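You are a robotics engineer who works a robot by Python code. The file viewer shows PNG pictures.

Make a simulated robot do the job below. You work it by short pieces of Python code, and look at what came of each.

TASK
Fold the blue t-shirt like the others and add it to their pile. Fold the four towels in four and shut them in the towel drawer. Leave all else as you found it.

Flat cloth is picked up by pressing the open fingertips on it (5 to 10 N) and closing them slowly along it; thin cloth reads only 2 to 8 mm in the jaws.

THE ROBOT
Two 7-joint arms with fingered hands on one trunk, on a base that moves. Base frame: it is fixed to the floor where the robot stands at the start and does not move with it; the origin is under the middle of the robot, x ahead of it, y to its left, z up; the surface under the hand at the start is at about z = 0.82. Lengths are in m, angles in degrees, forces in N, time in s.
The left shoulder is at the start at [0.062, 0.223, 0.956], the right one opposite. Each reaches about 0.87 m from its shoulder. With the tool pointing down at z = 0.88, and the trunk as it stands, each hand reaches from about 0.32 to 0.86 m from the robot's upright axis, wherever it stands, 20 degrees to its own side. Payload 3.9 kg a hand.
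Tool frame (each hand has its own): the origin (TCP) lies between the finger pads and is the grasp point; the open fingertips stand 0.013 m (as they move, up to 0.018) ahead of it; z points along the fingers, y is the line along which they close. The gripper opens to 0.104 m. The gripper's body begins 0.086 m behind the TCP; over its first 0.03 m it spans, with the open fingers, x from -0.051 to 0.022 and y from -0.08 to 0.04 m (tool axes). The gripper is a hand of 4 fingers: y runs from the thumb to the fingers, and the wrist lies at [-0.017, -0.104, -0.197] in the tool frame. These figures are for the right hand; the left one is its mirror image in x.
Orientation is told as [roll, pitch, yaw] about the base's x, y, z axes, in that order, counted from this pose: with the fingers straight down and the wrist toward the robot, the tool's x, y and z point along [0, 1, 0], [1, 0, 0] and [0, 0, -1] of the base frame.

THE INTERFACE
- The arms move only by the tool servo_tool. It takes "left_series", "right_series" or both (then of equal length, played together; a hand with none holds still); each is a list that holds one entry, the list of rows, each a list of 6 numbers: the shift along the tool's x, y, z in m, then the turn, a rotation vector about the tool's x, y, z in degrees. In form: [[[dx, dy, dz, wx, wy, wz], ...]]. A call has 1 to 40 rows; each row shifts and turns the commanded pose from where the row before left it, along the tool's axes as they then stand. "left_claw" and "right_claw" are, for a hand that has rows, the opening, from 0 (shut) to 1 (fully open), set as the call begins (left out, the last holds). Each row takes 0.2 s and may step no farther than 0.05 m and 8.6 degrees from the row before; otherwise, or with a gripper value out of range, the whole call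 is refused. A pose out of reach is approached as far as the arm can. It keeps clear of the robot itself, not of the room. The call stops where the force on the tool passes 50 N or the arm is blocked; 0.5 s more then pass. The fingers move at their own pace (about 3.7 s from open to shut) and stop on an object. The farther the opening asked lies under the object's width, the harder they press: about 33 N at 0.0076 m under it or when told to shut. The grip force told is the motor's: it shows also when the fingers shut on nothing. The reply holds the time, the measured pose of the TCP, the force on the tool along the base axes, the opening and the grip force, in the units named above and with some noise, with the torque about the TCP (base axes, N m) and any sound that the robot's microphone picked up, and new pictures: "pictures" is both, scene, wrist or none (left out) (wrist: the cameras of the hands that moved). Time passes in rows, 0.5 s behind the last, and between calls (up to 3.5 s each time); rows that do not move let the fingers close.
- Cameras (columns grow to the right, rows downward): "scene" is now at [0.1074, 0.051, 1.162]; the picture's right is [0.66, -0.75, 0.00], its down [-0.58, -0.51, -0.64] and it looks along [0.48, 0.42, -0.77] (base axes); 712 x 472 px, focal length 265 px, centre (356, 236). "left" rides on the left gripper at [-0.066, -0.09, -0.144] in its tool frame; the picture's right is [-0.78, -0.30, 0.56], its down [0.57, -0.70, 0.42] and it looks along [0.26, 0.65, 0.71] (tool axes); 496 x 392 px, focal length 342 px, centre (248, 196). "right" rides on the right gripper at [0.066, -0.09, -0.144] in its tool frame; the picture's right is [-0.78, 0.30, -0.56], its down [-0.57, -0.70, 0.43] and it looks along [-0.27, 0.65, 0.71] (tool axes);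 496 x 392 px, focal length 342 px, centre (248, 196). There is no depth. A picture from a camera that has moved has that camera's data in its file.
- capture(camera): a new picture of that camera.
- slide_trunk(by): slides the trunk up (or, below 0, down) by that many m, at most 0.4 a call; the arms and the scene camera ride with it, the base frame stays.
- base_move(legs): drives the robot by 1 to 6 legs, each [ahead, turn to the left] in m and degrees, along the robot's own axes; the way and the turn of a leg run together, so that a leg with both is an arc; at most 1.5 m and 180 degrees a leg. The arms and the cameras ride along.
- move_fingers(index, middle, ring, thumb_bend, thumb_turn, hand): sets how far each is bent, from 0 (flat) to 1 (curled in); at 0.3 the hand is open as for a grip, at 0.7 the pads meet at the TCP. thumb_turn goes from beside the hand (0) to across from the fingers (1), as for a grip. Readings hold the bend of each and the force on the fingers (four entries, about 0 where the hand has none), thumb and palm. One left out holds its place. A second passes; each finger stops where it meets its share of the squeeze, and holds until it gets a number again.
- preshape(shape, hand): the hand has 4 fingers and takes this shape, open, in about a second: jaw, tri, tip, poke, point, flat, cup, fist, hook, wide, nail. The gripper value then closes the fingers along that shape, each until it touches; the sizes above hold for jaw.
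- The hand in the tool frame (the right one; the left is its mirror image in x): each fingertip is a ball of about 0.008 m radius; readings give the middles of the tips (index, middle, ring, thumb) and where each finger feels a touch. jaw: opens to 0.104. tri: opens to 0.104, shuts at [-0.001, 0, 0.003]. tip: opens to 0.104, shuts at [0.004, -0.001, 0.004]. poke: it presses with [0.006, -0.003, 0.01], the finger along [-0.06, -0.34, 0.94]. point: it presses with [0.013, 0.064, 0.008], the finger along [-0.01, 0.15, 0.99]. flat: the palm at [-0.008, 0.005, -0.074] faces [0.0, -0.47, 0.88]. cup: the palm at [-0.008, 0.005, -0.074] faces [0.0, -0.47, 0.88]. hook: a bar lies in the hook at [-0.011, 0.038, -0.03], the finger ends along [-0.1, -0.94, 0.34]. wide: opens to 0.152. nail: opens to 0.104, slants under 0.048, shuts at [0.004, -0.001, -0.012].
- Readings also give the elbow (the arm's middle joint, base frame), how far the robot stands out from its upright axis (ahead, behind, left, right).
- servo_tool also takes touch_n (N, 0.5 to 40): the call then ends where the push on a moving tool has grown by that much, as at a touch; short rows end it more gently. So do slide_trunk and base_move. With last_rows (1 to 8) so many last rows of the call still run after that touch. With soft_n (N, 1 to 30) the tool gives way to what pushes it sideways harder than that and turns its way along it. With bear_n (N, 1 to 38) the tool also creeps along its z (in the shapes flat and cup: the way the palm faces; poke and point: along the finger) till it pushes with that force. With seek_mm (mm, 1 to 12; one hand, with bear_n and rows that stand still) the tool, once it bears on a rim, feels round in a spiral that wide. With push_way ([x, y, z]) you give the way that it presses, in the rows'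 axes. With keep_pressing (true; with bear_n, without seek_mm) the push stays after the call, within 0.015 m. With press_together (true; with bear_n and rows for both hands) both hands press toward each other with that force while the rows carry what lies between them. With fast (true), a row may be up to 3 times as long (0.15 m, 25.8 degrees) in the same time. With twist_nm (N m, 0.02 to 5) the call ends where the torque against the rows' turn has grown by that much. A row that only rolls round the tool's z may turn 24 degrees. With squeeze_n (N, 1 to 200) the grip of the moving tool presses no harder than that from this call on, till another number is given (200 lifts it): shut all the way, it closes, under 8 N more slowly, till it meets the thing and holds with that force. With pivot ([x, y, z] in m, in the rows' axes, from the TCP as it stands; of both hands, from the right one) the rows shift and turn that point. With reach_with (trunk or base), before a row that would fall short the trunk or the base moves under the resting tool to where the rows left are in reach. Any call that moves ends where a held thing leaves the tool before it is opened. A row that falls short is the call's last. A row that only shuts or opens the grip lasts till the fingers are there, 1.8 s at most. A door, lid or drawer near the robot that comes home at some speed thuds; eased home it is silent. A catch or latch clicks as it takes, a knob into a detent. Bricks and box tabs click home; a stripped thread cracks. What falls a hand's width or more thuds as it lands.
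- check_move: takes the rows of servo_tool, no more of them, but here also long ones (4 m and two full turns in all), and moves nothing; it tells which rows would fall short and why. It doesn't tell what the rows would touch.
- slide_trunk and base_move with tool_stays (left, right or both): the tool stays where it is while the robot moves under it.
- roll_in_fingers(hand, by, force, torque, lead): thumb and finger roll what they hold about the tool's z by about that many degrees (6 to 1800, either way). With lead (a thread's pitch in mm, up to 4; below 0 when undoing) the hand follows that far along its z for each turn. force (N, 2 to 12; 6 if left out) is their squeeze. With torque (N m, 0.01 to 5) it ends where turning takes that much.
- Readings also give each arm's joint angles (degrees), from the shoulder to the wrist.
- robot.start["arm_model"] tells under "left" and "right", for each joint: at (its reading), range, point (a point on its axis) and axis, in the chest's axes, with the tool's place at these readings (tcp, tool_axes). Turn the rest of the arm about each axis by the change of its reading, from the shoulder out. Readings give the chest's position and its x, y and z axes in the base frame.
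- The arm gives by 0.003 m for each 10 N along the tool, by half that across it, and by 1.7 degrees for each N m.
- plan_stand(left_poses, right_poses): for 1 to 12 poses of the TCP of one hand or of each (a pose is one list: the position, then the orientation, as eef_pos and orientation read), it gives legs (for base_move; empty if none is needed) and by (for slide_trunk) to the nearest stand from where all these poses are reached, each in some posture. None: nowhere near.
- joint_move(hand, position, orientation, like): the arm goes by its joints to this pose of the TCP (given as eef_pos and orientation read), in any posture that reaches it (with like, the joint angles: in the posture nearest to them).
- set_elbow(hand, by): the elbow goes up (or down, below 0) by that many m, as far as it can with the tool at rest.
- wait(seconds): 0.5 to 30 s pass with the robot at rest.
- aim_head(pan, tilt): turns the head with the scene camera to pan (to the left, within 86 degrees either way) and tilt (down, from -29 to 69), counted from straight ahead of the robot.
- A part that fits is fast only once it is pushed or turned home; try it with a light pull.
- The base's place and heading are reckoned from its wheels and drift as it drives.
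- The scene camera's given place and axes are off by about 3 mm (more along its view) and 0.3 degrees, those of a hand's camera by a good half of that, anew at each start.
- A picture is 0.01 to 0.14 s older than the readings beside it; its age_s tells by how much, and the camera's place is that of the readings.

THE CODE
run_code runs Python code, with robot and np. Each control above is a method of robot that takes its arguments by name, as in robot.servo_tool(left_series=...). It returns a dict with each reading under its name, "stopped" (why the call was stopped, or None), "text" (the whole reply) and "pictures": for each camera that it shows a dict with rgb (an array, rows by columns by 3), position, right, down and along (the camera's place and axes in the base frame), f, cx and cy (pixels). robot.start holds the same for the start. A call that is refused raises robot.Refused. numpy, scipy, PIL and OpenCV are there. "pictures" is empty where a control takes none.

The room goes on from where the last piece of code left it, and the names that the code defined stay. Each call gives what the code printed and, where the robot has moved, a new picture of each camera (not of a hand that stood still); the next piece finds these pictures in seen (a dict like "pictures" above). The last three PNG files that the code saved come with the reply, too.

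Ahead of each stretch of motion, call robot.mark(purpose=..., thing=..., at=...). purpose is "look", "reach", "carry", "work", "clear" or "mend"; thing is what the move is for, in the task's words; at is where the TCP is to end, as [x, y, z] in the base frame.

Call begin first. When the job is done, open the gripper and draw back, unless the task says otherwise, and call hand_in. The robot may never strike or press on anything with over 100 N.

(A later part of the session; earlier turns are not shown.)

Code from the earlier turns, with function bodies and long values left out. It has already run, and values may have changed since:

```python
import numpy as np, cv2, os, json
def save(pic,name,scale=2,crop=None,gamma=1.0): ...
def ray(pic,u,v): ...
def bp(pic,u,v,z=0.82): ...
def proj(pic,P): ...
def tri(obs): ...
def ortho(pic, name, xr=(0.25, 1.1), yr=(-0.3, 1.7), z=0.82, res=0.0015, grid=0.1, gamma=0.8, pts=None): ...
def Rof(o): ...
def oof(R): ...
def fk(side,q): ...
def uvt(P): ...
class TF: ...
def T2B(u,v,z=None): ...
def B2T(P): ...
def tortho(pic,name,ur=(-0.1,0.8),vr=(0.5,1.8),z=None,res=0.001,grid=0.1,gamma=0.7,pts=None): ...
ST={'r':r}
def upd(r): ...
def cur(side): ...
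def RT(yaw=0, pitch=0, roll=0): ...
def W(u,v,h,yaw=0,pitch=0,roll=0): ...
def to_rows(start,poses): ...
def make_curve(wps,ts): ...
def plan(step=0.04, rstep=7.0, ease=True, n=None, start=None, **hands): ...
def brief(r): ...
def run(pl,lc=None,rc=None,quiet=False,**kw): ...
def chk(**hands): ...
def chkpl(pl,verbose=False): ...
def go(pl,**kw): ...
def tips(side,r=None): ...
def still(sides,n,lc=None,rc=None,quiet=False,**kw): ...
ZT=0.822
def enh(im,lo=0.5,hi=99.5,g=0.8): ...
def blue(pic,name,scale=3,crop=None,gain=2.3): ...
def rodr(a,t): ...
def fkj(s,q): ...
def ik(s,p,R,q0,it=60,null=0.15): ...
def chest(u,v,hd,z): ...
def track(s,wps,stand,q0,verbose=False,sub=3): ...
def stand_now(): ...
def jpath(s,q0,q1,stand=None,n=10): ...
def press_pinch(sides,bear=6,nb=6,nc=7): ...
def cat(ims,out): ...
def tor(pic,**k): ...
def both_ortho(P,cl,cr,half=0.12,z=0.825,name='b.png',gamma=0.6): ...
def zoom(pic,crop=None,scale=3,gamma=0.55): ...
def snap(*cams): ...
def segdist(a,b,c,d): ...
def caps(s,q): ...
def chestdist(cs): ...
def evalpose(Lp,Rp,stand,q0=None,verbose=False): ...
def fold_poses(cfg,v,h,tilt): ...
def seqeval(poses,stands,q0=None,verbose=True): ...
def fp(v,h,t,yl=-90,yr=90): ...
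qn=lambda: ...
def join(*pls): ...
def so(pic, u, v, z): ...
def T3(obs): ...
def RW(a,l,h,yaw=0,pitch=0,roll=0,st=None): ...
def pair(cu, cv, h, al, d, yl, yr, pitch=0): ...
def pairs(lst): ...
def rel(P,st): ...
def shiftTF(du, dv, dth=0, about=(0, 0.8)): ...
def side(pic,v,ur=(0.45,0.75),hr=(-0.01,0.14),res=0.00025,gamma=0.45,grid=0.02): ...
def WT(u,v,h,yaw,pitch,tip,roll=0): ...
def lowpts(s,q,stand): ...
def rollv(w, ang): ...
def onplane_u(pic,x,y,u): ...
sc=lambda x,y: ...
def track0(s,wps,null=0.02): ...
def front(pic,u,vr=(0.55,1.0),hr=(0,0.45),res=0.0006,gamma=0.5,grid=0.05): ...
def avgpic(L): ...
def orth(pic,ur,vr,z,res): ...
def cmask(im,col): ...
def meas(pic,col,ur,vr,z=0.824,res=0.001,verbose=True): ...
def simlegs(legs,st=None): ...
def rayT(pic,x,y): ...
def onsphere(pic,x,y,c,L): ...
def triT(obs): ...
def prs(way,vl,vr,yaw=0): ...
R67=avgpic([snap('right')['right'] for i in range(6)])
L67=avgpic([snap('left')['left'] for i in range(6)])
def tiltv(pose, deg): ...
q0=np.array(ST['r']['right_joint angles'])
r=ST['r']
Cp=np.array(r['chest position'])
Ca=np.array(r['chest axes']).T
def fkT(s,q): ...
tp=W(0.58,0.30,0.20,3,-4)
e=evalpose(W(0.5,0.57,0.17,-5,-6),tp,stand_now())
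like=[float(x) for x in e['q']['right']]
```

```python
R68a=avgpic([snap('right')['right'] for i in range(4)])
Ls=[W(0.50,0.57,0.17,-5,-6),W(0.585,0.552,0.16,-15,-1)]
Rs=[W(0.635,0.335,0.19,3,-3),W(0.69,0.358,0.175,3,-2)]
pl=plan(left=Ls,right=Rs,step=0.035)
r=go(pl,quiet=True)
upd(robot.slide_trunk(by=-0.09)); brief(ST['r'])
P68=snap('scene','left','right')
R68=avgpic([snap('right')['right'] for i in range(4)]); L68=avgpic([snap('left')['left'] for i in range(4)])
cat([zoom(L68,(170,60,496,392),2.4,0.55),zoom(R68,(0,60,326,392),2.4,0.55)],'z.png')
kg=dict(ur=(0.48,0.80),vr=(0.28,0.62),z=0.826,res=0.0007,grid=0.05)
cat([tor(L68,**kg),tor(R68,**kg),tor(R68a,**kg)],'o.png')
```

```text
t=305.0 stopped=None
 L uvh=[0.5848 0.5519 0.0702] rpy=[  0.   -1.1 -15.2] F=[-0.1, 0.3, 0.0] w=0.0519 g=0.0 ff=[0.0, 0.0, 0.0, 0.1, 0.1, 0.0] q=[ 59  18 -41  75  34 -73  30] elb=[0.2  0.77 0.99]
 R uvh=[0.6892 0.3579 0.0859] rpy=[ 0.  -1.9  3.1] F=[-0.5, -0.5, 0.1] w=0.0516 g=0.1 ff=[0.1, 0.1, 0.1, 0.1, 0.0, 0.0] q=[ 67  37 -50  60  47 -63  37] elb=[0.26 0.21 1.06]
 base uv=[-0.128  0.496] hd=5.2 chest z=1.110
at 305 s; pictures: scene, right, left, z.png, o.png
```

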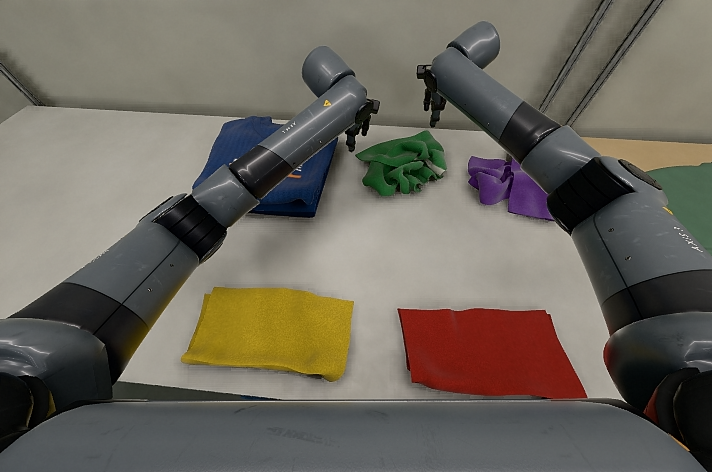

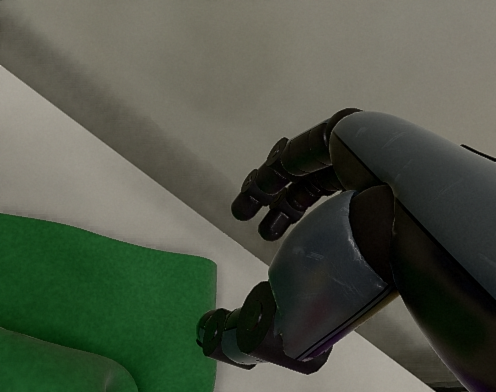

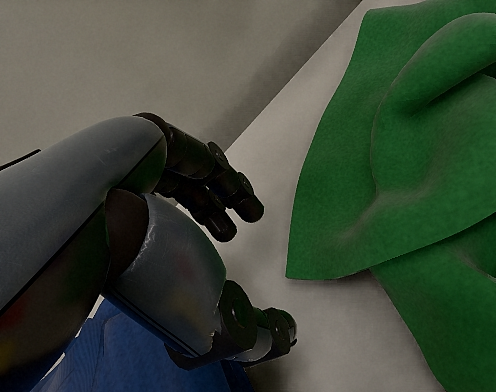

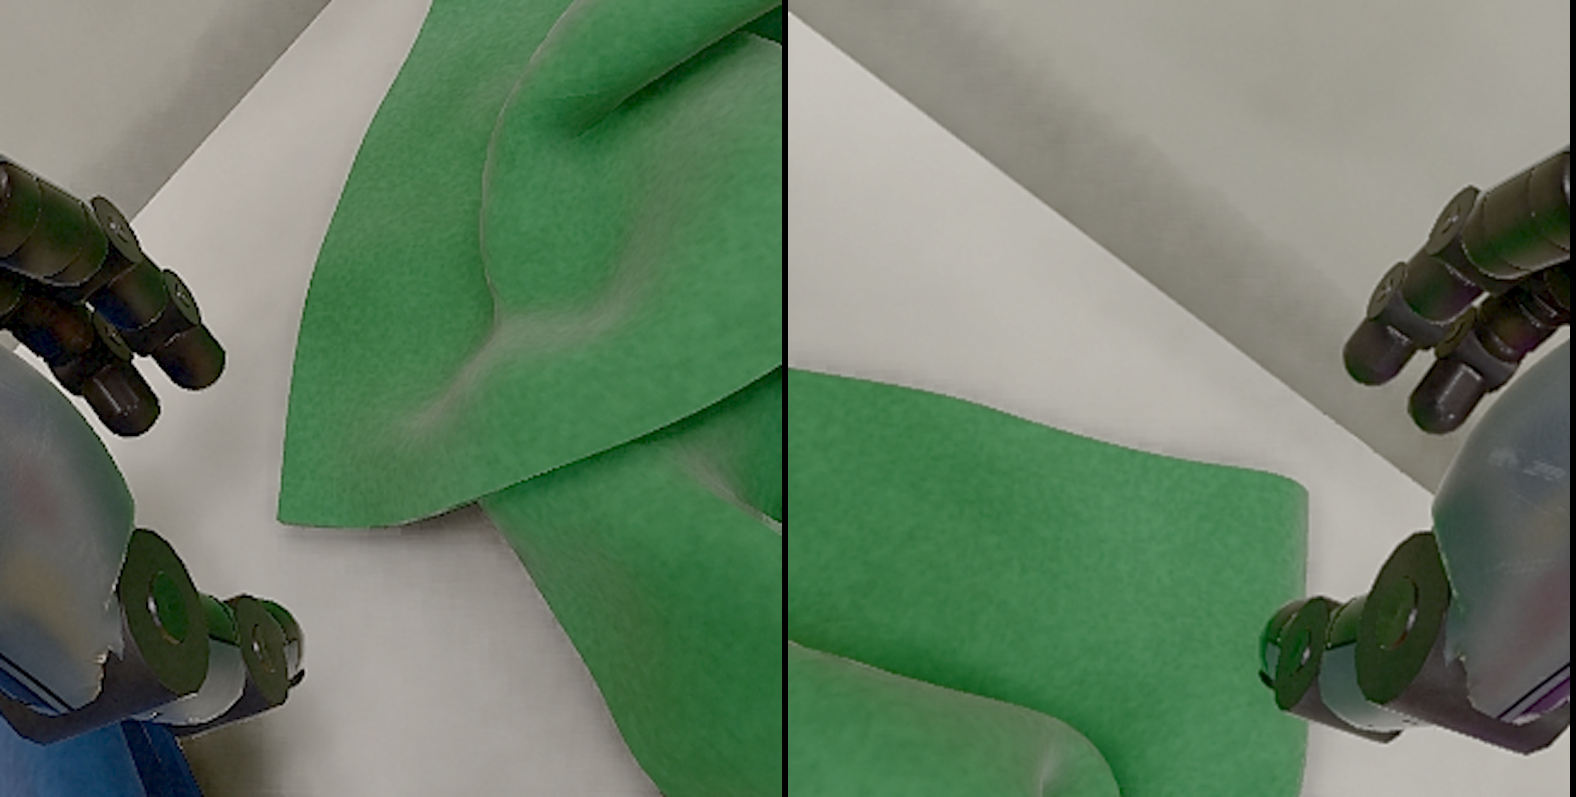

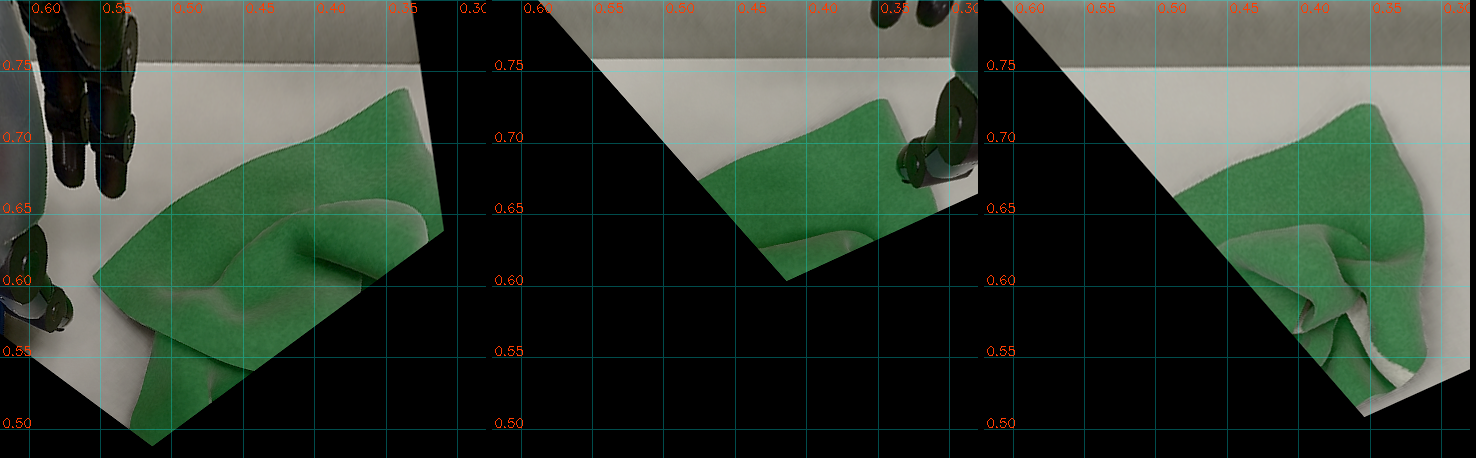

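```python
print('A',triT([(L68,170+278/2.4,60+522/2.4),(L67,320+66/4.5,732/4.5)]),triT([(L68,170+278/2.4,60+522/2.4),(R67,20+415/5.5,105+102/5.5)]))
print('kink',triT([(L68,170+405/2.4,60+526/2.4),(L67,320+160/4.5,738/4.5)]))
print('arch',triT([(L68,170+497/2.4,60+322/2.4),(L67,320+348/4.5,525/4.5)]))
# side edge: curve-to-curve
from scipy.optimize import minimize_scalar
e68=np.array([(405,526),(480,499),(560,468),(650,432),(720,400),(780,366)])/2.4+np.array([170,60])
e67r=np.array([(410,180),(440,228),(485,272),(540,340),(580,410),(640,492),(685,545)])/5.5+np.array([20,105])
def near_curve(p,c):
    best=1e9
    for a,b in zip(c[:-1],c[1:]):
        t=np.clip((p-a)@(b-a)/((b-a)@(b-a)),0,1); best=min(best,np.linalg.norm(a+t*(b-a)-p))
    return best
def pj(pic,X):
    d=np.array(T2B(X[0],X[1],X[2]+ZT))-np.array(pic['position']); z=d@np.array(pic['along'])
    return np.array([d@np.array(pic['right'])/z*pic['f']+pic['cx'],d@np.array(pic['down'])/z*pic['f']+pic['cy']])
for x,y in e68:
    p,d=rayT(L68,x,y); hs=np.arange(-0.02,0.08,0.001)
    er=[near_curve(pj(R67,p+d*(h-p[2])/d[2]),e67r) for h in hs]; h=hs[np.argmin(er)]
    print((p+d*(h-p[2])/d[2]).round(3),round(min(er),1))
```

```text
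A (array([0.6042, 0.5567, 0.0083]), [0.002, 0.002]) (array([ 0.6135,  0.56  , -0.0095]), [0.0018, 0.0018])
kink (array([0.5723, 0.5332, 0.0159]), [0.0047, 0.0047])
arch (array([0.5833, 0.4762, 0.0326]), [0.0004, 0.0004])
[ 0.581  0.53  -0.003] 0.1
[0.566 0.511 0.01 ] 0.0
[0.554 0.493 0.018] 0.1
[0.545 0.475 0.019] 0.0
[0.539 0.461 0.021] 0.2
[0.535 0.449 0.023] 0.1
at 305 s; pictures: none, as the robot has not moved
```

```python
pl=plan(left=[W(0.598,0.533,0.04,-33,-3),W(0.600,0.531,0.019,-35,-3)],step=0.015,rstep=5)
robot.mark(purpose='reach',thing='green towel',at=list(map(float,W(0.6,0.531,0.01)[0])))
r=go(pl)
P69=snap('left')
cat([zoom(P69['left'],(170,60,496,392),2.4,0.55)],'z.png')
print(tips('left'))
```

```text
t=306.9 stopped=None
 L uvh=[0.6003 0.531  0.0178] rpy=[  0.   -2.6 -35. ] F=[-0.3, 0.4, 0.0] w=0.0519 g=0.2 ff=[0.0, 0.1, 0.1, 0.0, 0.0, 0.0] q=[ 60  15 -42  63  48 -60   4] elb=[0.2  0.76 0.99]
 R uvh=[0.6898 0.3579 0.0845] rpy=[ 0.  -1.8  3.1] F=[-0.5, -0.6, -0.1] w=0.0516 g=0.0 ff=[0.0, 0.1, 0.0, 0.1, 0.1, 0.0] q=[ 67  37 -50  60  47 -63  37] elb=[0.26 0.21 1.06]
 base uv=[-0.128  0.496] hd=5.2 chest z=1.110
  | left joints allow a turn about the tool's z of: [30.0, -80.0]
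[[0.62286703 0.50334744 0.83765522]
 [0.63505943 0.5205687  0.83706038]
 [0.6469804  0.53736963 0.84047049]
 [0.57214046 0.55063896 0.83543786]]
at 307 s; pictures: scene, left, z.png
```

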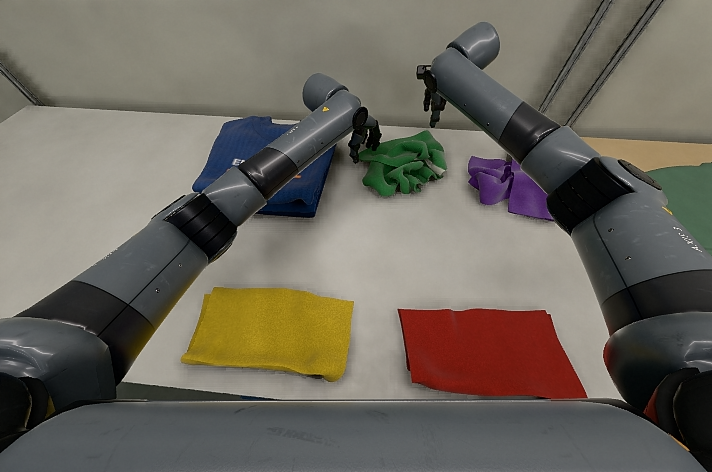

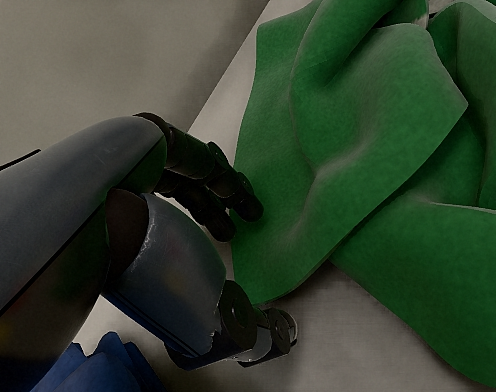

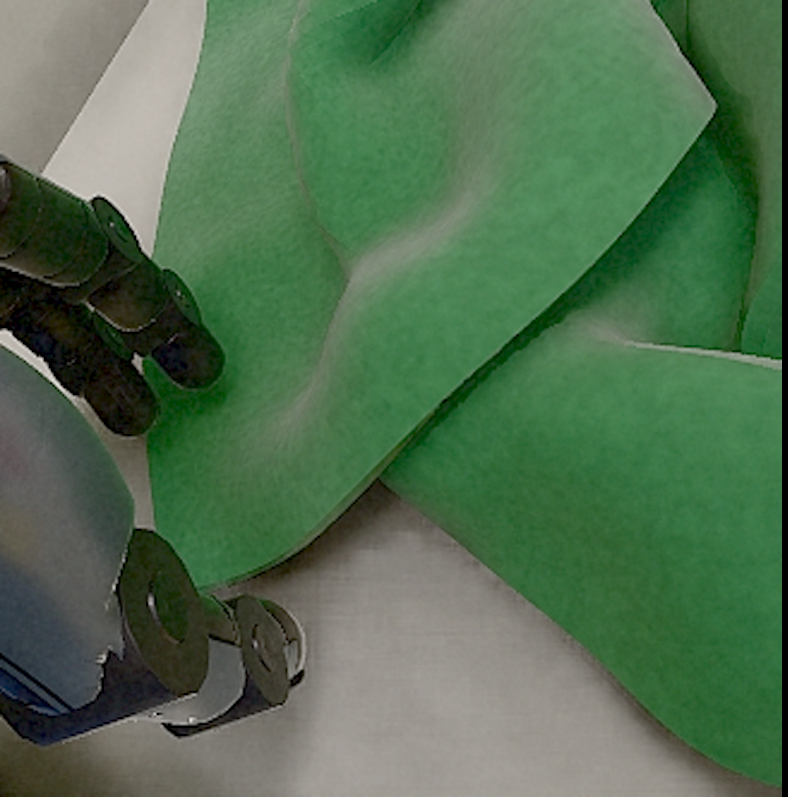

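```python
r=press_pinch(['left'],bear=7,nb=5)
print(ST['r']['left_fingertips'])
P70=snap('left','scene')
cat([zoom(P70['left'],(170,60,496,392),2.4,0.55)],'z.png')
```

```text
t=308.1 stopped=None
 L uvh=[0.6009 0.5302 0.0108] rpy=[  0.   -2.8 -34.9] F=[-0.5, 0.9, 6.3] w=0.0519 g=0.0 ff=[0.0, 0.0, 0.0, 0.1, 4.2, 0.1] q=[ 60  15 -42  62  48 -58   4] elb=[0.2  0.75 0.99]
 R uvh=[0.6887 0.3581 0.0854] rpy=[ 0.  -1.9  3.1] F=[-0.2, -0.7, 0.3] w=0.0516 g=0.0 ff=[0.1, 0.1, 0.0, 0.1, 0.0, 0.0] q=[ 67  37 -50  60  47 -63  37] elb=[0.26 0.21 1.06]
 base uv=[-0.128  0.496] hd=5.2 chest z=1.111
  | left joints allow a turn about the tool's z of: [30.0, -80.0]
left [[0.6236 0.5026 0.8308]
 [0.6357 0.5199 0.8302]
 [0.6476 0.5367 0.8336]
 [0.5728 0.5498 0.8283]]
t=312.3 stopped=None
 L uvh=[0.6005 0.5303 0.0116] rpy=[  0.1  -3.  -35. ] F=[-0.3, 0.2, 7.6] w=0.0000 g=32.8 ff=[0.0, 0.1, 0.0, 0.0, 0.0, 0.1] q=[ 60  15 -42  62  48 -58   4] elb=[0.2  0.75 0.99]
 R uvh=[0.6886 0.358  0.0854] rpy=[ 0.  -1.9  3.1] F=[-0.3, -0.3, 0.2] w=0.0516 g=0.2 ff=[0.0, 0.0, 0.0, 0.0, 0.0, 0.0] q=[ 67  37 -50  60  47 -63  37] elb=[0.25 0.21 1.06]
 base uv=[-0.128  0.496] hd=5.2 chest z=1.110
  | left joints allow a turn about the tool's z of: [30.0, -80.0]
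[[-0.0068, 0.004, 0.0049], [0.0112, 0.0045, 0.0038], [0.0291, 0.0, 0.0015], [-0.0003, -0.0113, 0.0033]]
at 312 s; pictures: scene, left, z.png
```

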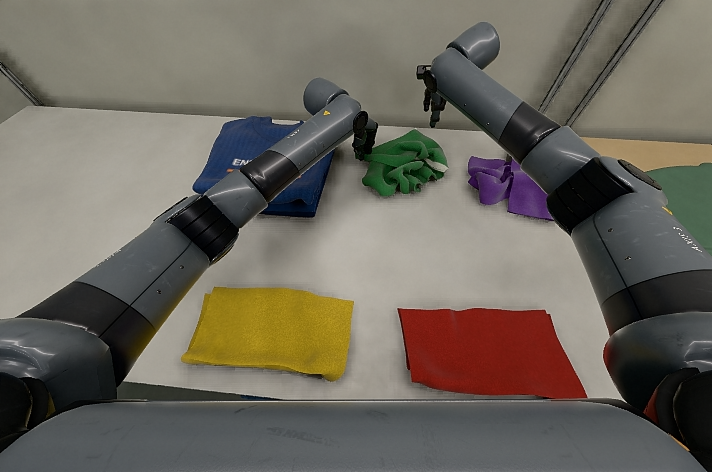

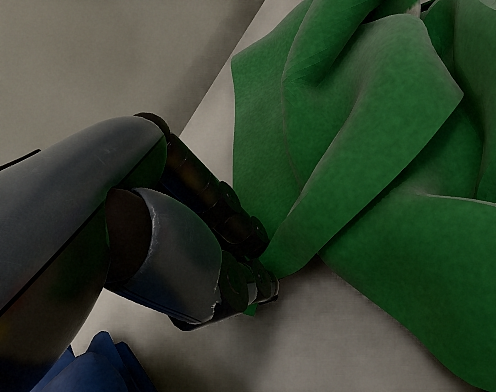

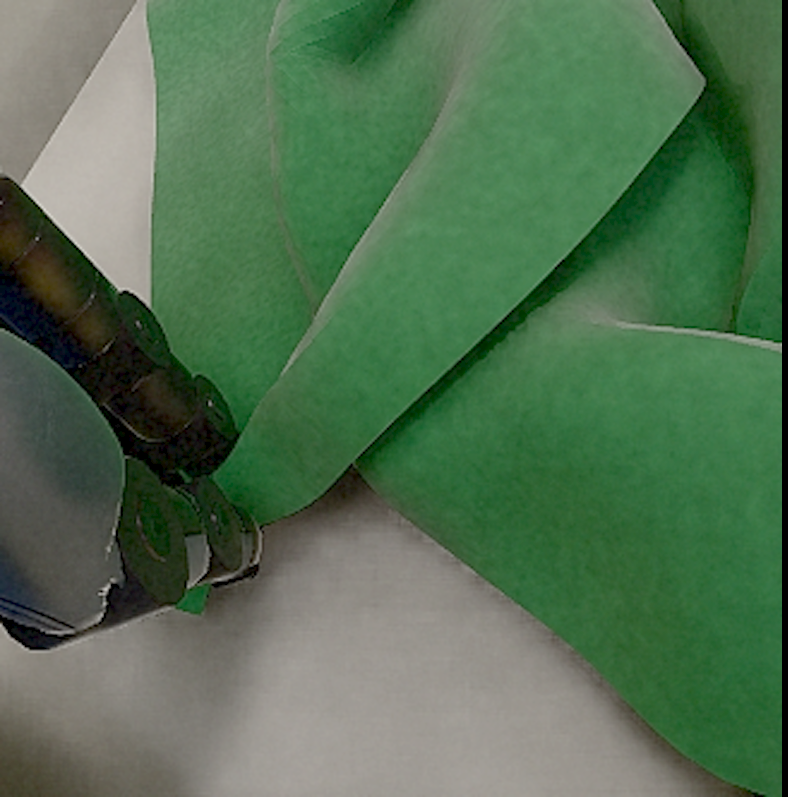

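```python
Ls=[W(0.58,0.505,0.12,-33,-12),W(0.545,0.48,0.30,-28,-30),W(0.52,0.48,0.46,-25,-45)]
Rs=[W(0.65,0.31,0.14,15,-10),W(0.56,0.255,0.19,35,-22),W(0.47,0.235,0.22,50,-32)]
pl=plan(left=Ls,right=Rs,step=0.03)
print(len(pl['left']))
robot.mark(purpose='work',thing='green towel',at=list(map(float,Ls[-1][0])))
r=go(pl)
print(r['left_fingertips'])
upd(robot.aim_head(pan=-5,tilt=36))
P71=snap('left','scene','right')
cat([zoom(P71['scene'],(230,20,480,330),3,0.7)],'z.png')
```

```text
18
t=316.4 stopped=None
 L uvh=[0.5227 0.4811 0.456 ] rpy=[ -0.3 -45.  -24.7] F=[-0.1, 0.1, -1.1] w=0.0000 g=33.1 ff=[0.0, 0.1, 0.0, 0.0, 0.1, 0.0] q=[ 73  20 -26 101  24 -71  35] elb=[0.22 0.77 1.07]
 R uvh=[0.4709 0.2347 0.2194] rpy=[ -0.2 -32.1  50.1] F=[-0.5, -0.9, -0.5] w=0.0516 g=0.1 ff=[0.1, 0.0, 0.1, 0.0, 0.0, 0.0] q=[  4  77  15 113 114 -49 -29] elb=[0.03 0.   1.05]
 base uv=[-0.128  0.496] hd=5.2 chest z=1.110
  | left joints allow a turn about the tool's z of: [120.0, -90.0]
  | right joints allow a turn about the tool's z of: [20.0, -160.0]
[[-0.0068, 0.004, 0.0049], [0.0107, 0.005, 0.0053], [0.0291, 0.0, 0.0015], [0.0006, -0.0105, 0.0032]]
at 318 s; pictures: scene, right, left, z.png
```

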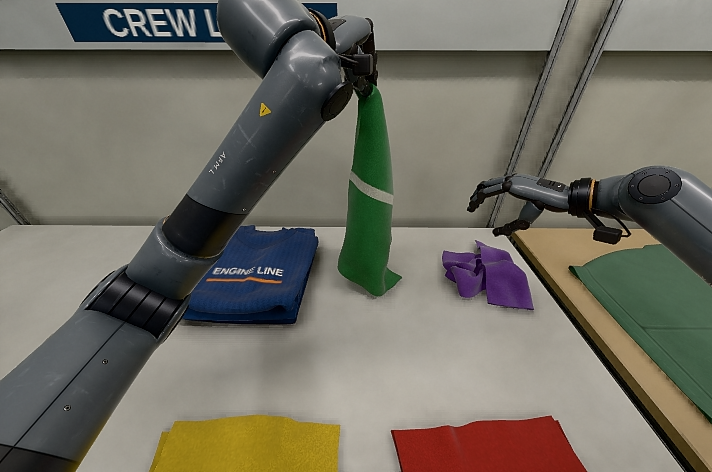

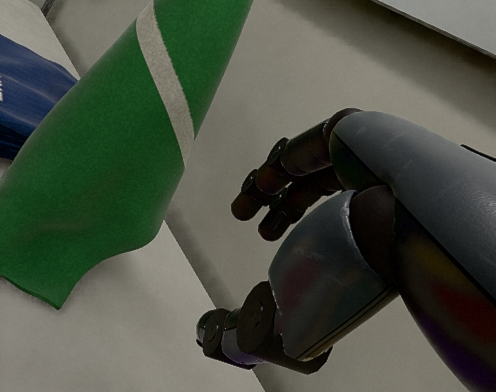

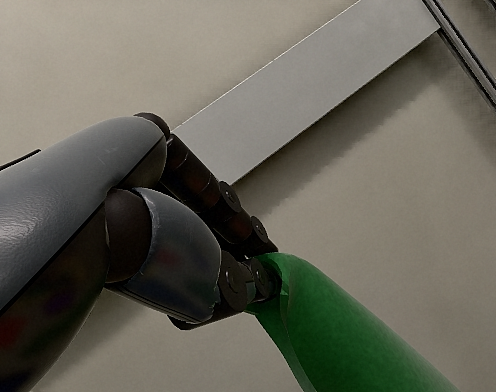

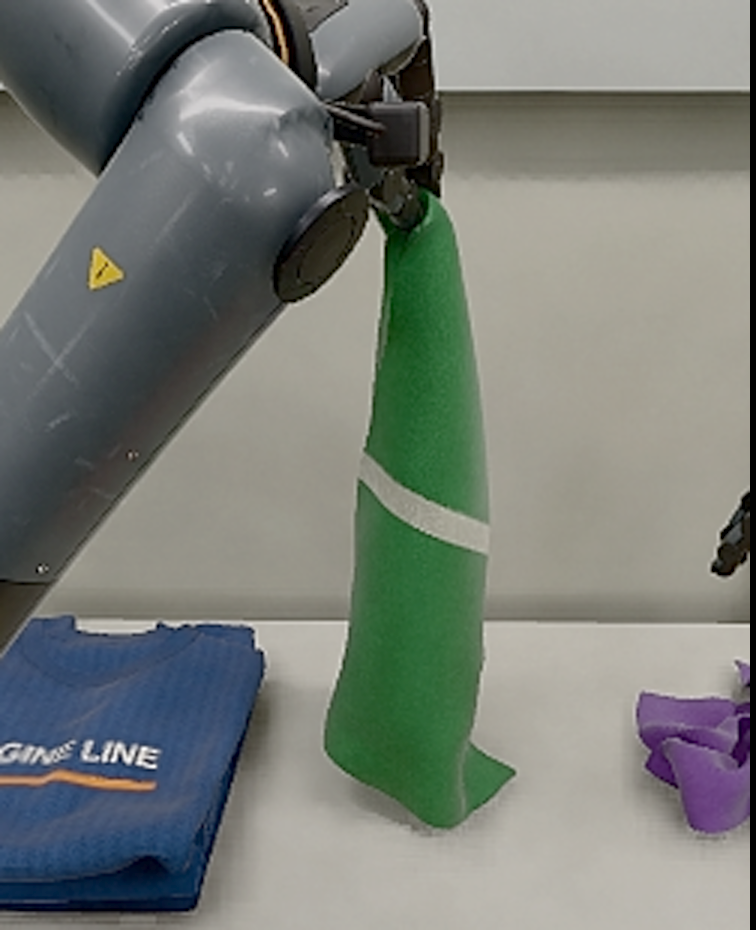

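```python
from scipy.spatial.transform import Rotation as Ro
def Wd(u,v,h,zdir,ydir):
    """pose from the tool's z and y directions given in the table frame"""
    o=np.array(T2B(0,0,0)); M=np.c_[np.array(T2B(1,0,0))-o,np.array(T2B(0,1,0))-o,[0,0,1.]]
    z=np.array(zdir,float); z/=np.linalg.norm(z); y=np.array(ydir,float); y-=z*(y@z); y/=np.linalg.norm(y); x=np.cross(y,z)
    return (np.array(T2B(u,v,h+ZT)),M@np.c_[x,y,z])
s0=stand_now()
for cz in (1.2,1.3,1.38):
    st=(s0[0],s0[1],s0[2],cz); print(cz)
    Rp=Wd(0.40,0.42,0.22,(0.5,0.8,-0.2),(0.8,-0.5,0.1))
    ps=[(W(0.45,0.50,0.49,y,p),Rp) for y,p in [(10,-25),(40,-15),(60,-10),(75,0)]]
    seqeval(ps,[st]*len(ps))
```

```text
1.2
(np.float64(-0.1263402727417117), np.float64(0.49541326600580116), np.float64(5.247242897085763), 1.2) err 0.000 mg 8 chest 0.046 arms 0.221 {'left': [116, 47, -76, 109, 60, -91, 92], 'right': [-17, 22, -23, 136, -12, -30, 103]}
(np.float64(-0.1263402727417117), np.float64(0.49541326600580116), np.float64(5.247242897085763), 1.2) err 0.000 mg 8 chest 0.042 arms 0.219 {'left': [136, 32, -94, 86, 89, -100, 106], 'right': [-17, 22, -22, 136, -12, -30, 103]}
(np.float64(-0.1263402727417117), np.float64(0.49541326600580116), np.float64(5.247242897085763), 1.2) err 0.000 mg 6 chest 0.024 arms 0.218 {'left': [140, 20, -102, 66, 104, -109, 113], 'right': [-17, 22, -22, 136, -12, -30, 103]}
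(np.float64(-0.1263402727417117), np.float64(0.49541326600580116), np.float64(5.247242897085763), 1.2) err 0.000 mg 0 chest 0.013 arms 0.217 {'left': [139, 12, -106, 46, 117, -115, 116], 'right': [-17, 22, -22, 136, -12, -30, 103]}
1.3
(np.float64(-0.1263402727417117), np.float64(0.49541326600580116), np.float64(5.247242897085763), 1.3) err 0.000 mg 19 chest 0.029 arms 0.221 {'left': [98, 43, -73, 116, 43, -96, 96], 'right': [-23, 13, -22, 122, -13, -13, 95]}
(np.float64(-0.1263402727417117), np.float64(0.49541326600580116), np.float64(5.247242897085763), 1.3) err 0.000 mg 18 chest 0.029 arms 0.219 {'left': [129, 32, -97, 97, 84, -97, 118], 'right': [-23, 13, -22, 122, -12, -13, 95]}
(np.float64(-0.1263402727417117), np.float64(0.49541326600580116), np.float64(5.247242897085763), 1.3) err 0.000 mg 12 chest 0.028 arms 0.218 {'left': [134, 22, -103, 80, 102, -103, 126], 'right': [-23, 13, -22, 122, -12, -13, 95]}
(np.float64(-0.1263402727417117), np.float64(0.49541326600580116), np.float64(5.247242897085763), 1.3) err 0.000 mg 8 chest 0.026 arms 0.217 {'left': [132, 19, -103, 68, 113, -107, 131], 'right': [-23, 13, -22, 122, -12, -13, 95]}
1.38
(np.float64(-0.1263402727417117), np.float64(0.49541326600580116), np.float64(5.247242897085763), 1.38) err 0.000 mg 10 chest 0.020 arms 0.221 {'left': [65, 24, -56, 113, 9, -105, 76], 'right': [-23, 9, -21, 109, -10, -1, 90]}
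(np.float64(-0.1263402727417117), np.float64(0.49541326600580116), np.float64(5.247242897085763), 1.38) err 0.000 mg 20 chest 0.020 arms 0.219 {'left': [121, 30, -99, 102, 78, -95, 126], 'right': [-23, 9, -21, 109, -10, -1, 89]}
(np.float64(-0.1263402727417117), np.float64(0.49541326600580116), np.float64(5.247242897085763), 1.38) err 0.000 mg 16 chest 0.020 arms 0.218 {'left': [127, 21, -104, 86, 98, -99, 134], 'right': [-23, 9, -21, 109, -9, -1, 88]}
(np.float64(-0.1263402727417117), np.float64(0.49541326600580116), np.float64(5.247242897085763), 1.38) err 0.000 mg 14 chest 0.020 arms 0.217 {'left': [126, 19, -103, 76, 110, -101, 139], 'right': [-23, 9, -21, 109, -8, -1, 87]}
at 318 s; pictures: none, as the robot has not moved
```

```python
def rz(pose,deg): return (pose[0],pose[1]@Ro.from_rotvec([0,0,np.radians(deg)]).as_matrix())
Lp=rz(W(0.50,0.47,0.51,-22,-62),-75)
print(np.round(Lp[1],2))
q=qn(); print(q)
e=evalpose(Lp,cur('right'),stand_now(),verbose=True)
pl=plan(left=[Lp],step=0.02,rstep=6); print(len(pl['left']),chkpl(pl))
```

```text
[[-0.34  0.43  0.84]
 [ 0.39  0.87 -0.29]
 [-0.85  0.23 -0.47]]
{'left': array([ 72.6,  19.9, -25.9, 100.7,  23.9, -70.7,  34.7]), 'right': array([  3.9,  76.9,  15.1, 112.7, 113.8, -48.8, -29. ])}
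(np.float64(-0.1263402727417117), np.float64(0.49541326600580116), np.float64(5.247242897085763), np.float64(1.1099)) err 0.000 mg 9 chest 0.036 arms 0.273 {'left': [88, 6, -32, 86, -6, -106, 113], 'right': [4, 78, 14, 113, 115, -48, -30]}
16 True
at 321 s; pictures: scene
```

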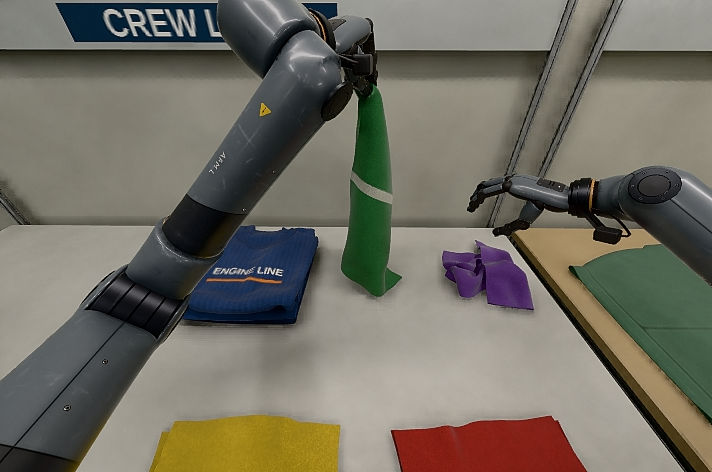

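```python
Lp=rz(W(0.50,0.485,0.505,-25,-72),-72)
e=evalpose(Lp,cur('right'),stand_now(),verbose=True)
pl=plan(left=[Lp],step=0.02,rstep=6)
robot.mark(purpose='work',thing='green towel',at=list(map(float,Lp[0])))
r=go(pl)
print(r['left_fingertips'])
P72=snap('left','scene','right')
cat([zoom(P72['scene'],(230,20,480,330),3,0.7),zoom(P72['right'],(0,0,330,392),2.3,0.6)],'z.png')
```

```text
(np.float64(-0.1263402727417117), np.float64(0.49541326600580116), np.float64(5.247242897085763), np.float64(1.1099)) err 0.000 mg 19 chest 0.040 arms 0.283 {'left': [77, 6, -31, 95, -16, -96, 112], 'right': [4, 78, 14, 113, 115, -48, -30]}
t=324.5 stopped=None
 L uvh=[0.5002 0.4847 0.505 ] rpy=[-70.6 -17.2  59. ] F=[-0.1, 0.0, -1.2] w=0.0000 g=33.1 ff=[0.1, 0.0, 0.1, 0.0, 0.1, 0.0] q=[ 79  11 -35  96 -11 -97 116] elb=[0.23 0.71 1.08]
 R uvh=[0.4711 0.2343 0.2193] rpy=[ -0.1 -32.   50. ] F=[-0.1, -1.0, -0.3] w=0.0516 g=0.0 ff=[0.0, 0.1, 0.0, 0.0, 0.0, 0.0] q=[  4  77  15 113 114 -49 -29] elb=[0.03 0.   1.05]
 base uv=[-0.128  0.496] hd=5.2 chest z=1.109
  | left joints allow a turn about the tool's z of: [360.0, -50.0]
[[-0.0074, 0.0039, 0.0041], [0.0103, 0.0063, 0.005], [0.0291, 0.0, 0.0015], [0.0033, -0.0093, 0.0034]]
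at 325 s; pictures: scene, left, z.png
```

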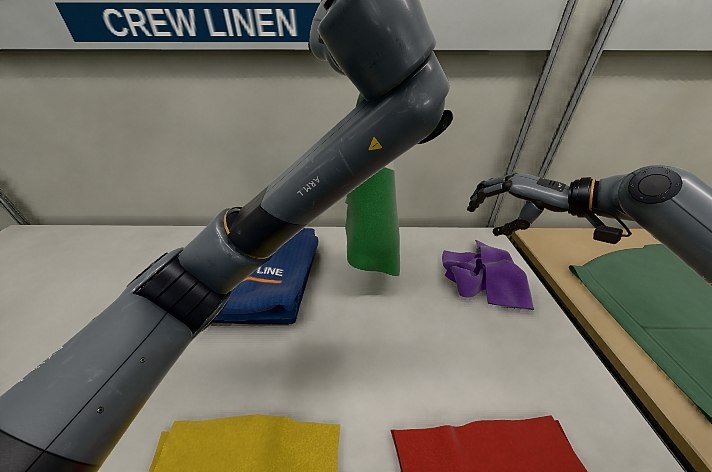

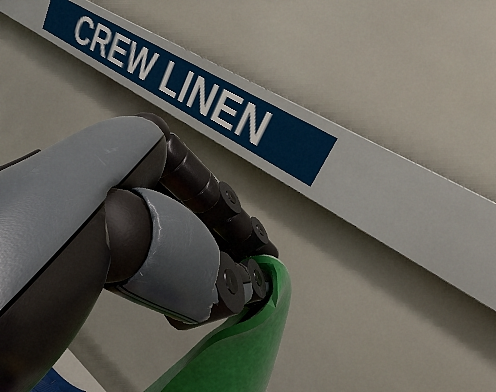

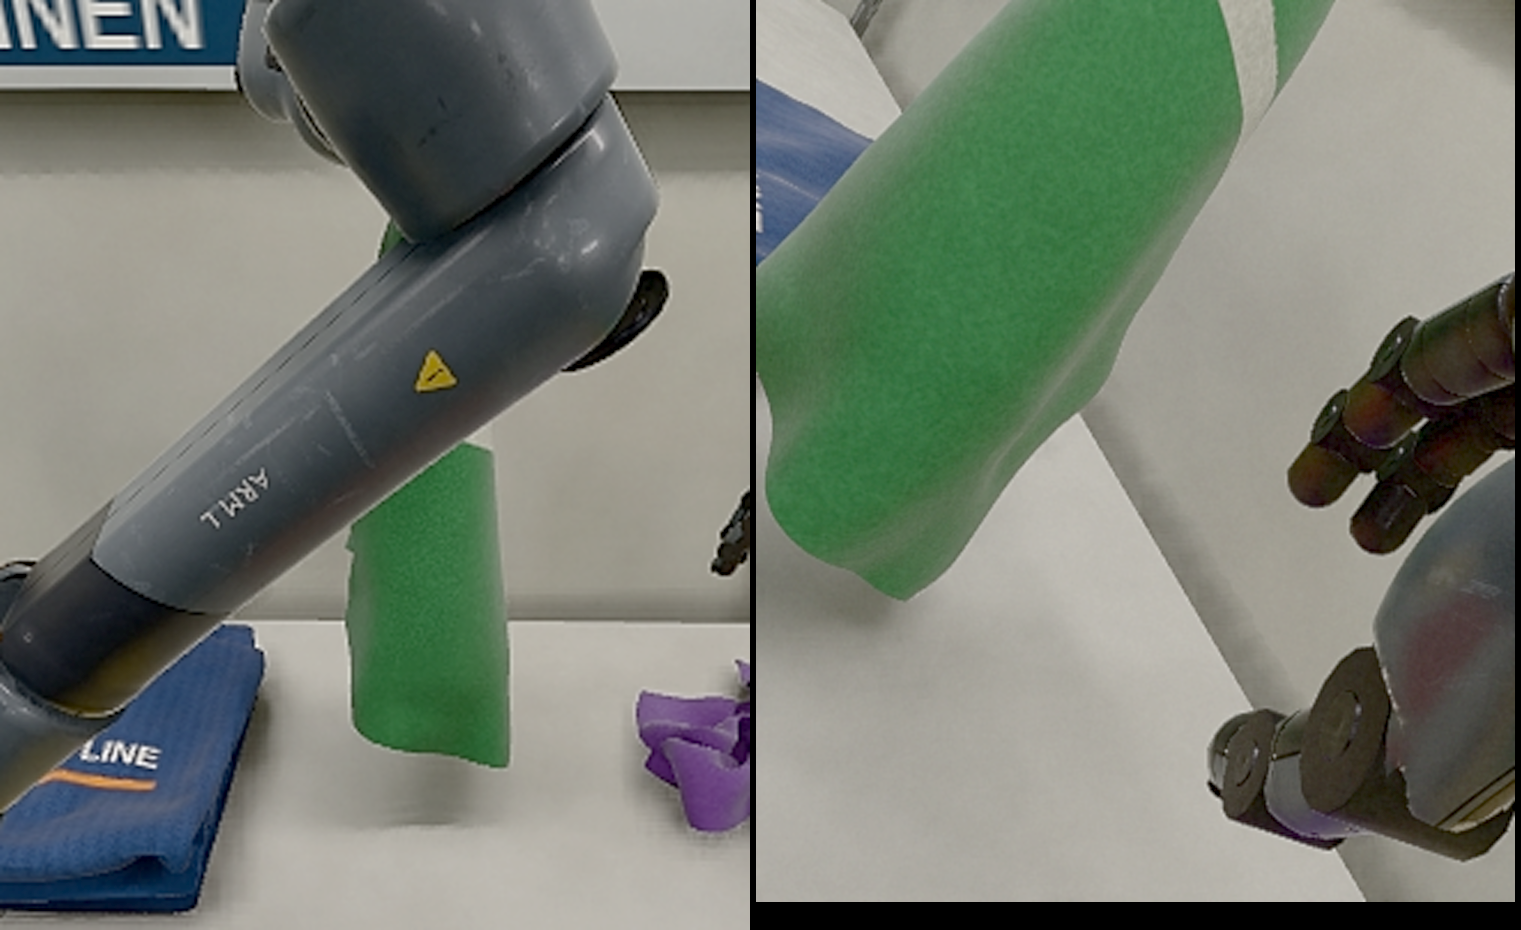

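```python
S72=avgpic([snap('scene')['scene'] for i in range(8)])
cat([zoom(S72,(325,150,425,300),7,0.7),zoom(P72['left'],(100,220,330,392),4,0.55)],'z.png')
for L in (0.26,0.28,0.30,0.33):
    print(L,onsphere(S72,345.3,201.7,np.array([0.5,0.485,0.505]),L))
p,d=rayT(S72,345.3,201.7); print([(p+d*(u-p[0])/d[0]).round(3).tolist() for u in (0.45,0.5,0.55,0.6)])
R72=snap('right')['right']
print('D',triT([(S72,230+508/3,20+766/3),(R72,(905-756)/2.3,600/2.3)]))
print('stripe R',triT([(S72,230+490/3,20+448/3),(R72,(1215-756)/2.3,0/2.3)]))
```

```text
0.26 [array([0.281, 0.515, 0.368]), array([0.5  , 0.527, 0.248])]
0.28 [array([0.248, 0.513, 0.386]), array([0.533, 0.529, 0.23 ])]
0.3 [array([0.22 , 0.512, 0.401]), array([0.561, 0.53 , 0.215])]
0.33 [array([0.181, 0.51 , 0.422]), array([0.599, 0.532, 0.194])]
[[0.45, 0.524, 0.276], [0.5, 0.527, 0.248], [0.55, 0.53, 0.221], [0.6, 0.532, 0.193]]
D (array([0.4992, 0.3955, 0.0421]), [0.0036, 0.0036])
stripe R (array([0.4918, 0.4351, 0.3168]), [0.0053, 0.0053])
at 327 s; pictures: z.png
```

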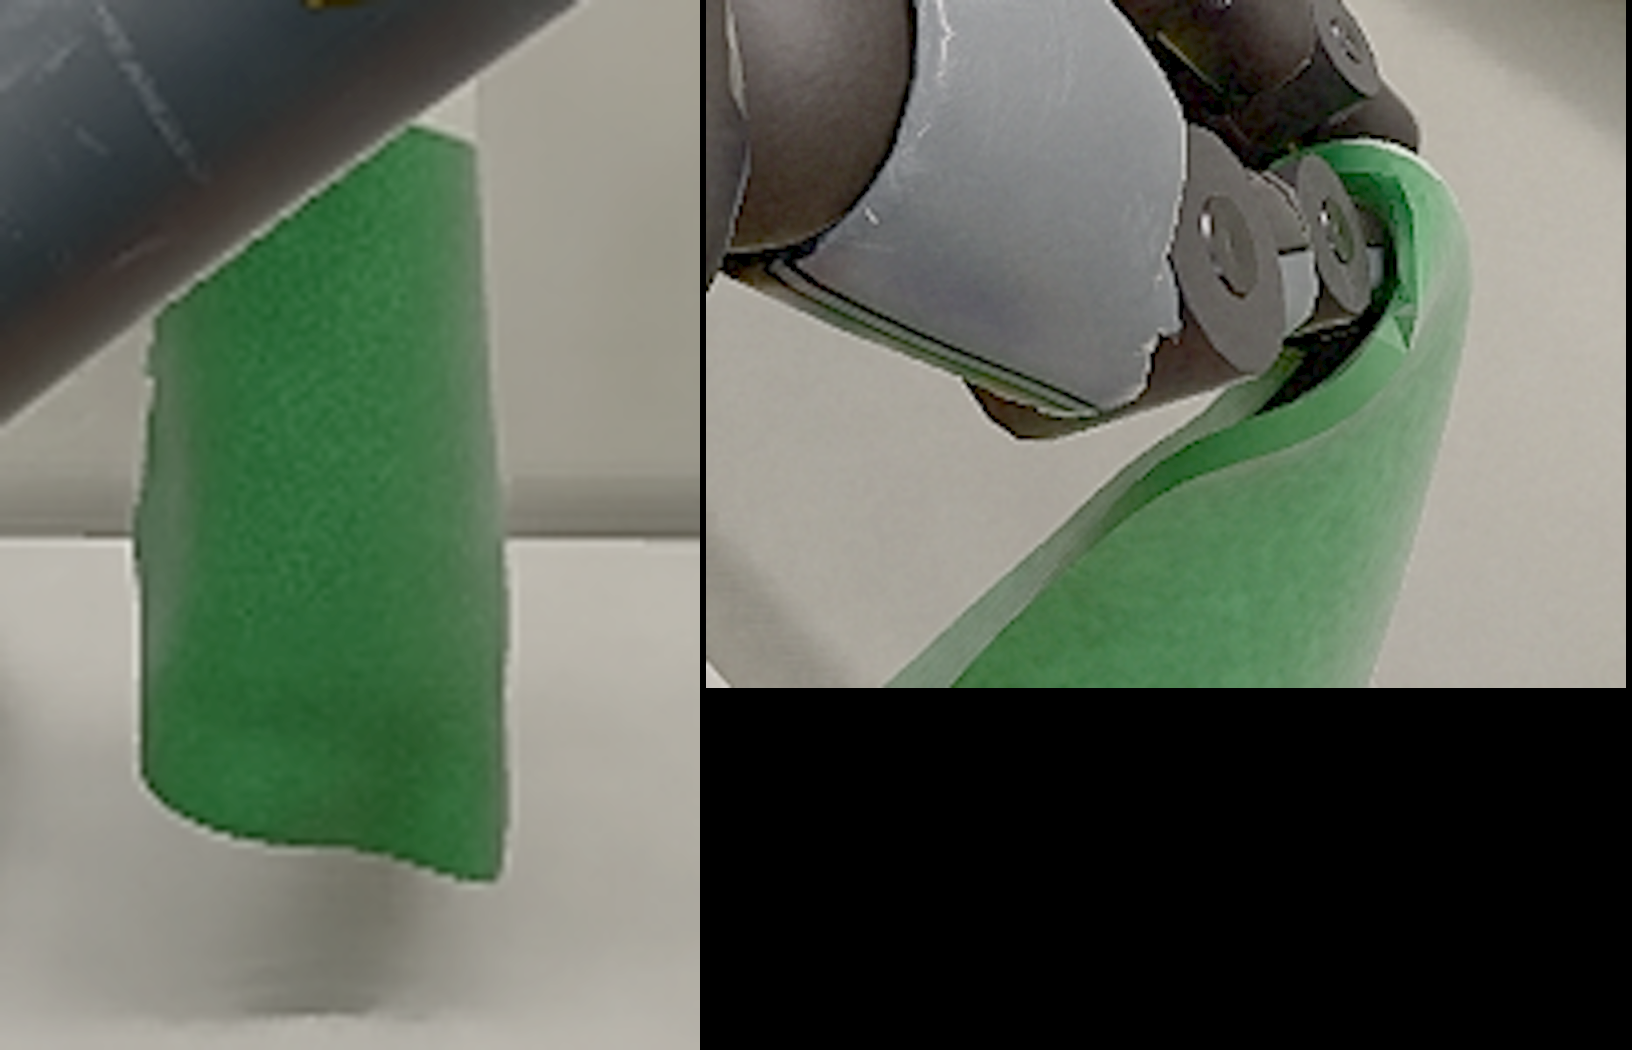

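```python
s0=stand_now()
for cz in (1.33,):
    st=(s0[0],s0[1],s0[2],cz); print(cz)
    Rp=cur('right')
    ps=[(cur('left'),Rp)]+[(W(0.50,0.50,0.48,y,p),Rp) for y,p in [(20,-20),(40,-10),(60,0),(75,5)]]
    seqeval(ps,[st]*len(ps),q0=qn())
upd(robot.slide_trunk(by=0.22,tool_stays='both')); brief(ST['r'])
for y,p in [(40,-10),(55,-5),(65,0),(80,5)]:
    pl=plan(left=[W(0.50,0.50,0.48,y,p)],step=0.02,rstep=6); print(y,p,len(pl['left']),chkpl(pl))
```

```text
1.33
(np.float64(-0.12626704237817296), np.float64(0.49490864999945977), np.float64(5.247242897085763), 1.33) err 0.000 mg 27 chest 0.022 arms 0.276 {'left': [42, 4, -43, 103, -40, -80, 120], 'right': [-1, 52, 3, 105, 101, -47, -52]}
(np.float64(-0.12626704237817296), np.float64(0.49490864999945977), np.float64(5.247242897085763), 1.33) err 0.000 mg 6 chest 0.034 arms 0.293 {'left': [66, 3, -38, 90, -6, -109, 61], 'right': [-1, 51, 4, 105, 100, -48, -51]}
(np.float64(-0.12626704237817296), np.float64(0.49490864999945977), np.float64(5.247242897085763), 1.33) err 0.000 mg 0 chest 0.003 arms 0.273 {'left': [72, -18, -16, 66, -30, -115, 60], 'right': [-1, 50, 5, 105, 99, -49, -51]}
(np.float64(-0.12626704237817296), np.float64(0.49490864999945977), np.float64(5.247242897085763), 1.33) err 0.019 mg 0 chest -0.003 arms 0.241 {'left': [94, -23, 13, 35, -38, -115, 77], 'right': [-1, 49, 6, 105, 98, -50, -51]}
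(np.float64(-0.12626704237817296), np.float64(0.49490864999945977), np.float64(5.247242897085763), 1.33) err 0.009 mg 0 chest -0.007 arms 0.239 {'left': [108, -23, 47, 18, -58, -115, 93], 'right': [-1, 48, 6, 105, 97, -51, -51]}
t=330.5 stopped=None
 L uvh=[0.5    0.485  0.5039] rpy=[-70.9 -17.2  59.4] F=[0.1, -0.2, -1.0] w=0.0000 g=32.2 ff=[0.0, 0.0, 0.1, 0.0, 0.1, 0.1] q=[ 52  17 -53 105 -28 -88 133] elb=[0.18 0.77 1.17]
 R uvh=[0.4711 0.2344 0.2188] rpy=[ -0.1 -32.2  50.1] F=[-0.9, -0.5, 0.1] w=0.0516 g=0.0 ff=[0.1, 0.1, 0.0, 0.0, 0.0, 0.1] q=[ -2  59   0 104 109 -41 -54] elb=[0.01 0.03 1.18]
 base uv=[-0.128  0.496] hd=5.2 chest z=1.328
40 -10 14 True
55 -5 14 True
65 0 15 True
80 5 16 True
at 331 s; pictures: scene
```

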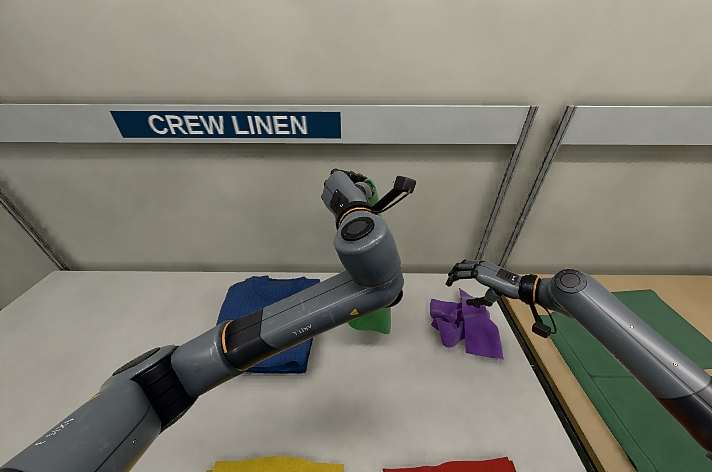

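```python
Lp=W(0.50,0.50,0.485,78,3)
pl=plan(left=[Lp],step=0.02,rstep=5.5)
robot.mark(purpose='work',thing='green towel',at=list(map(float,Lp[0])))
r=go(pl)
print(r['left_fingertips'])
P73=snap('left','scene','right')
S73=avgpic([snap('scene')['scene'] for i in range(8)])
cat([zoom(S73,(300,160,420,360),5,0.7),zoom(snap('right')['right'],(0,0,330,392),2.3,0.6)],'z.png')
```

```text
t=335.0 stopped=None
 L uvh=[0.4999 0.4997 0.4862] rpy=[ 0.2  3.2 77.7] F=[0.0, 0.0, -0.8] w=0.0000 g=33.9 ff=[0.0, 0.1, 0.0, 0.1, 0.1, 0.1] q=[ 114   11  -84   50   89 -115  127] elb=[0.21 0.65 1.45]
 R uvh=[0.4711 0.2346 0.2193] rpy=[ -0.1 -32.2  50.2] F=[-0.4, -0.6, -0.4] w=0.0516 g=0.0 ff=[0.0, 0.0, 0.0, 0.1, 0.1, 0.1] q=[ -1  59  -1 104 109 -41 -54] elb=[0.01 0.03 1.18]
 base uv=[-0.128  0.496] hd=5.2 chest z=1.330
  | left joints allow a turn about the tool's z of: [190.0, 0.0]
[[-0.0068, 0.0026, 0.0046], [0.0114, 0.0082, 0.0048], [0.0291, 0.0, 0.0015], [0.004, -0.0089, 0.0033]]
at 335 s; pictures: scene, left, z.png
```

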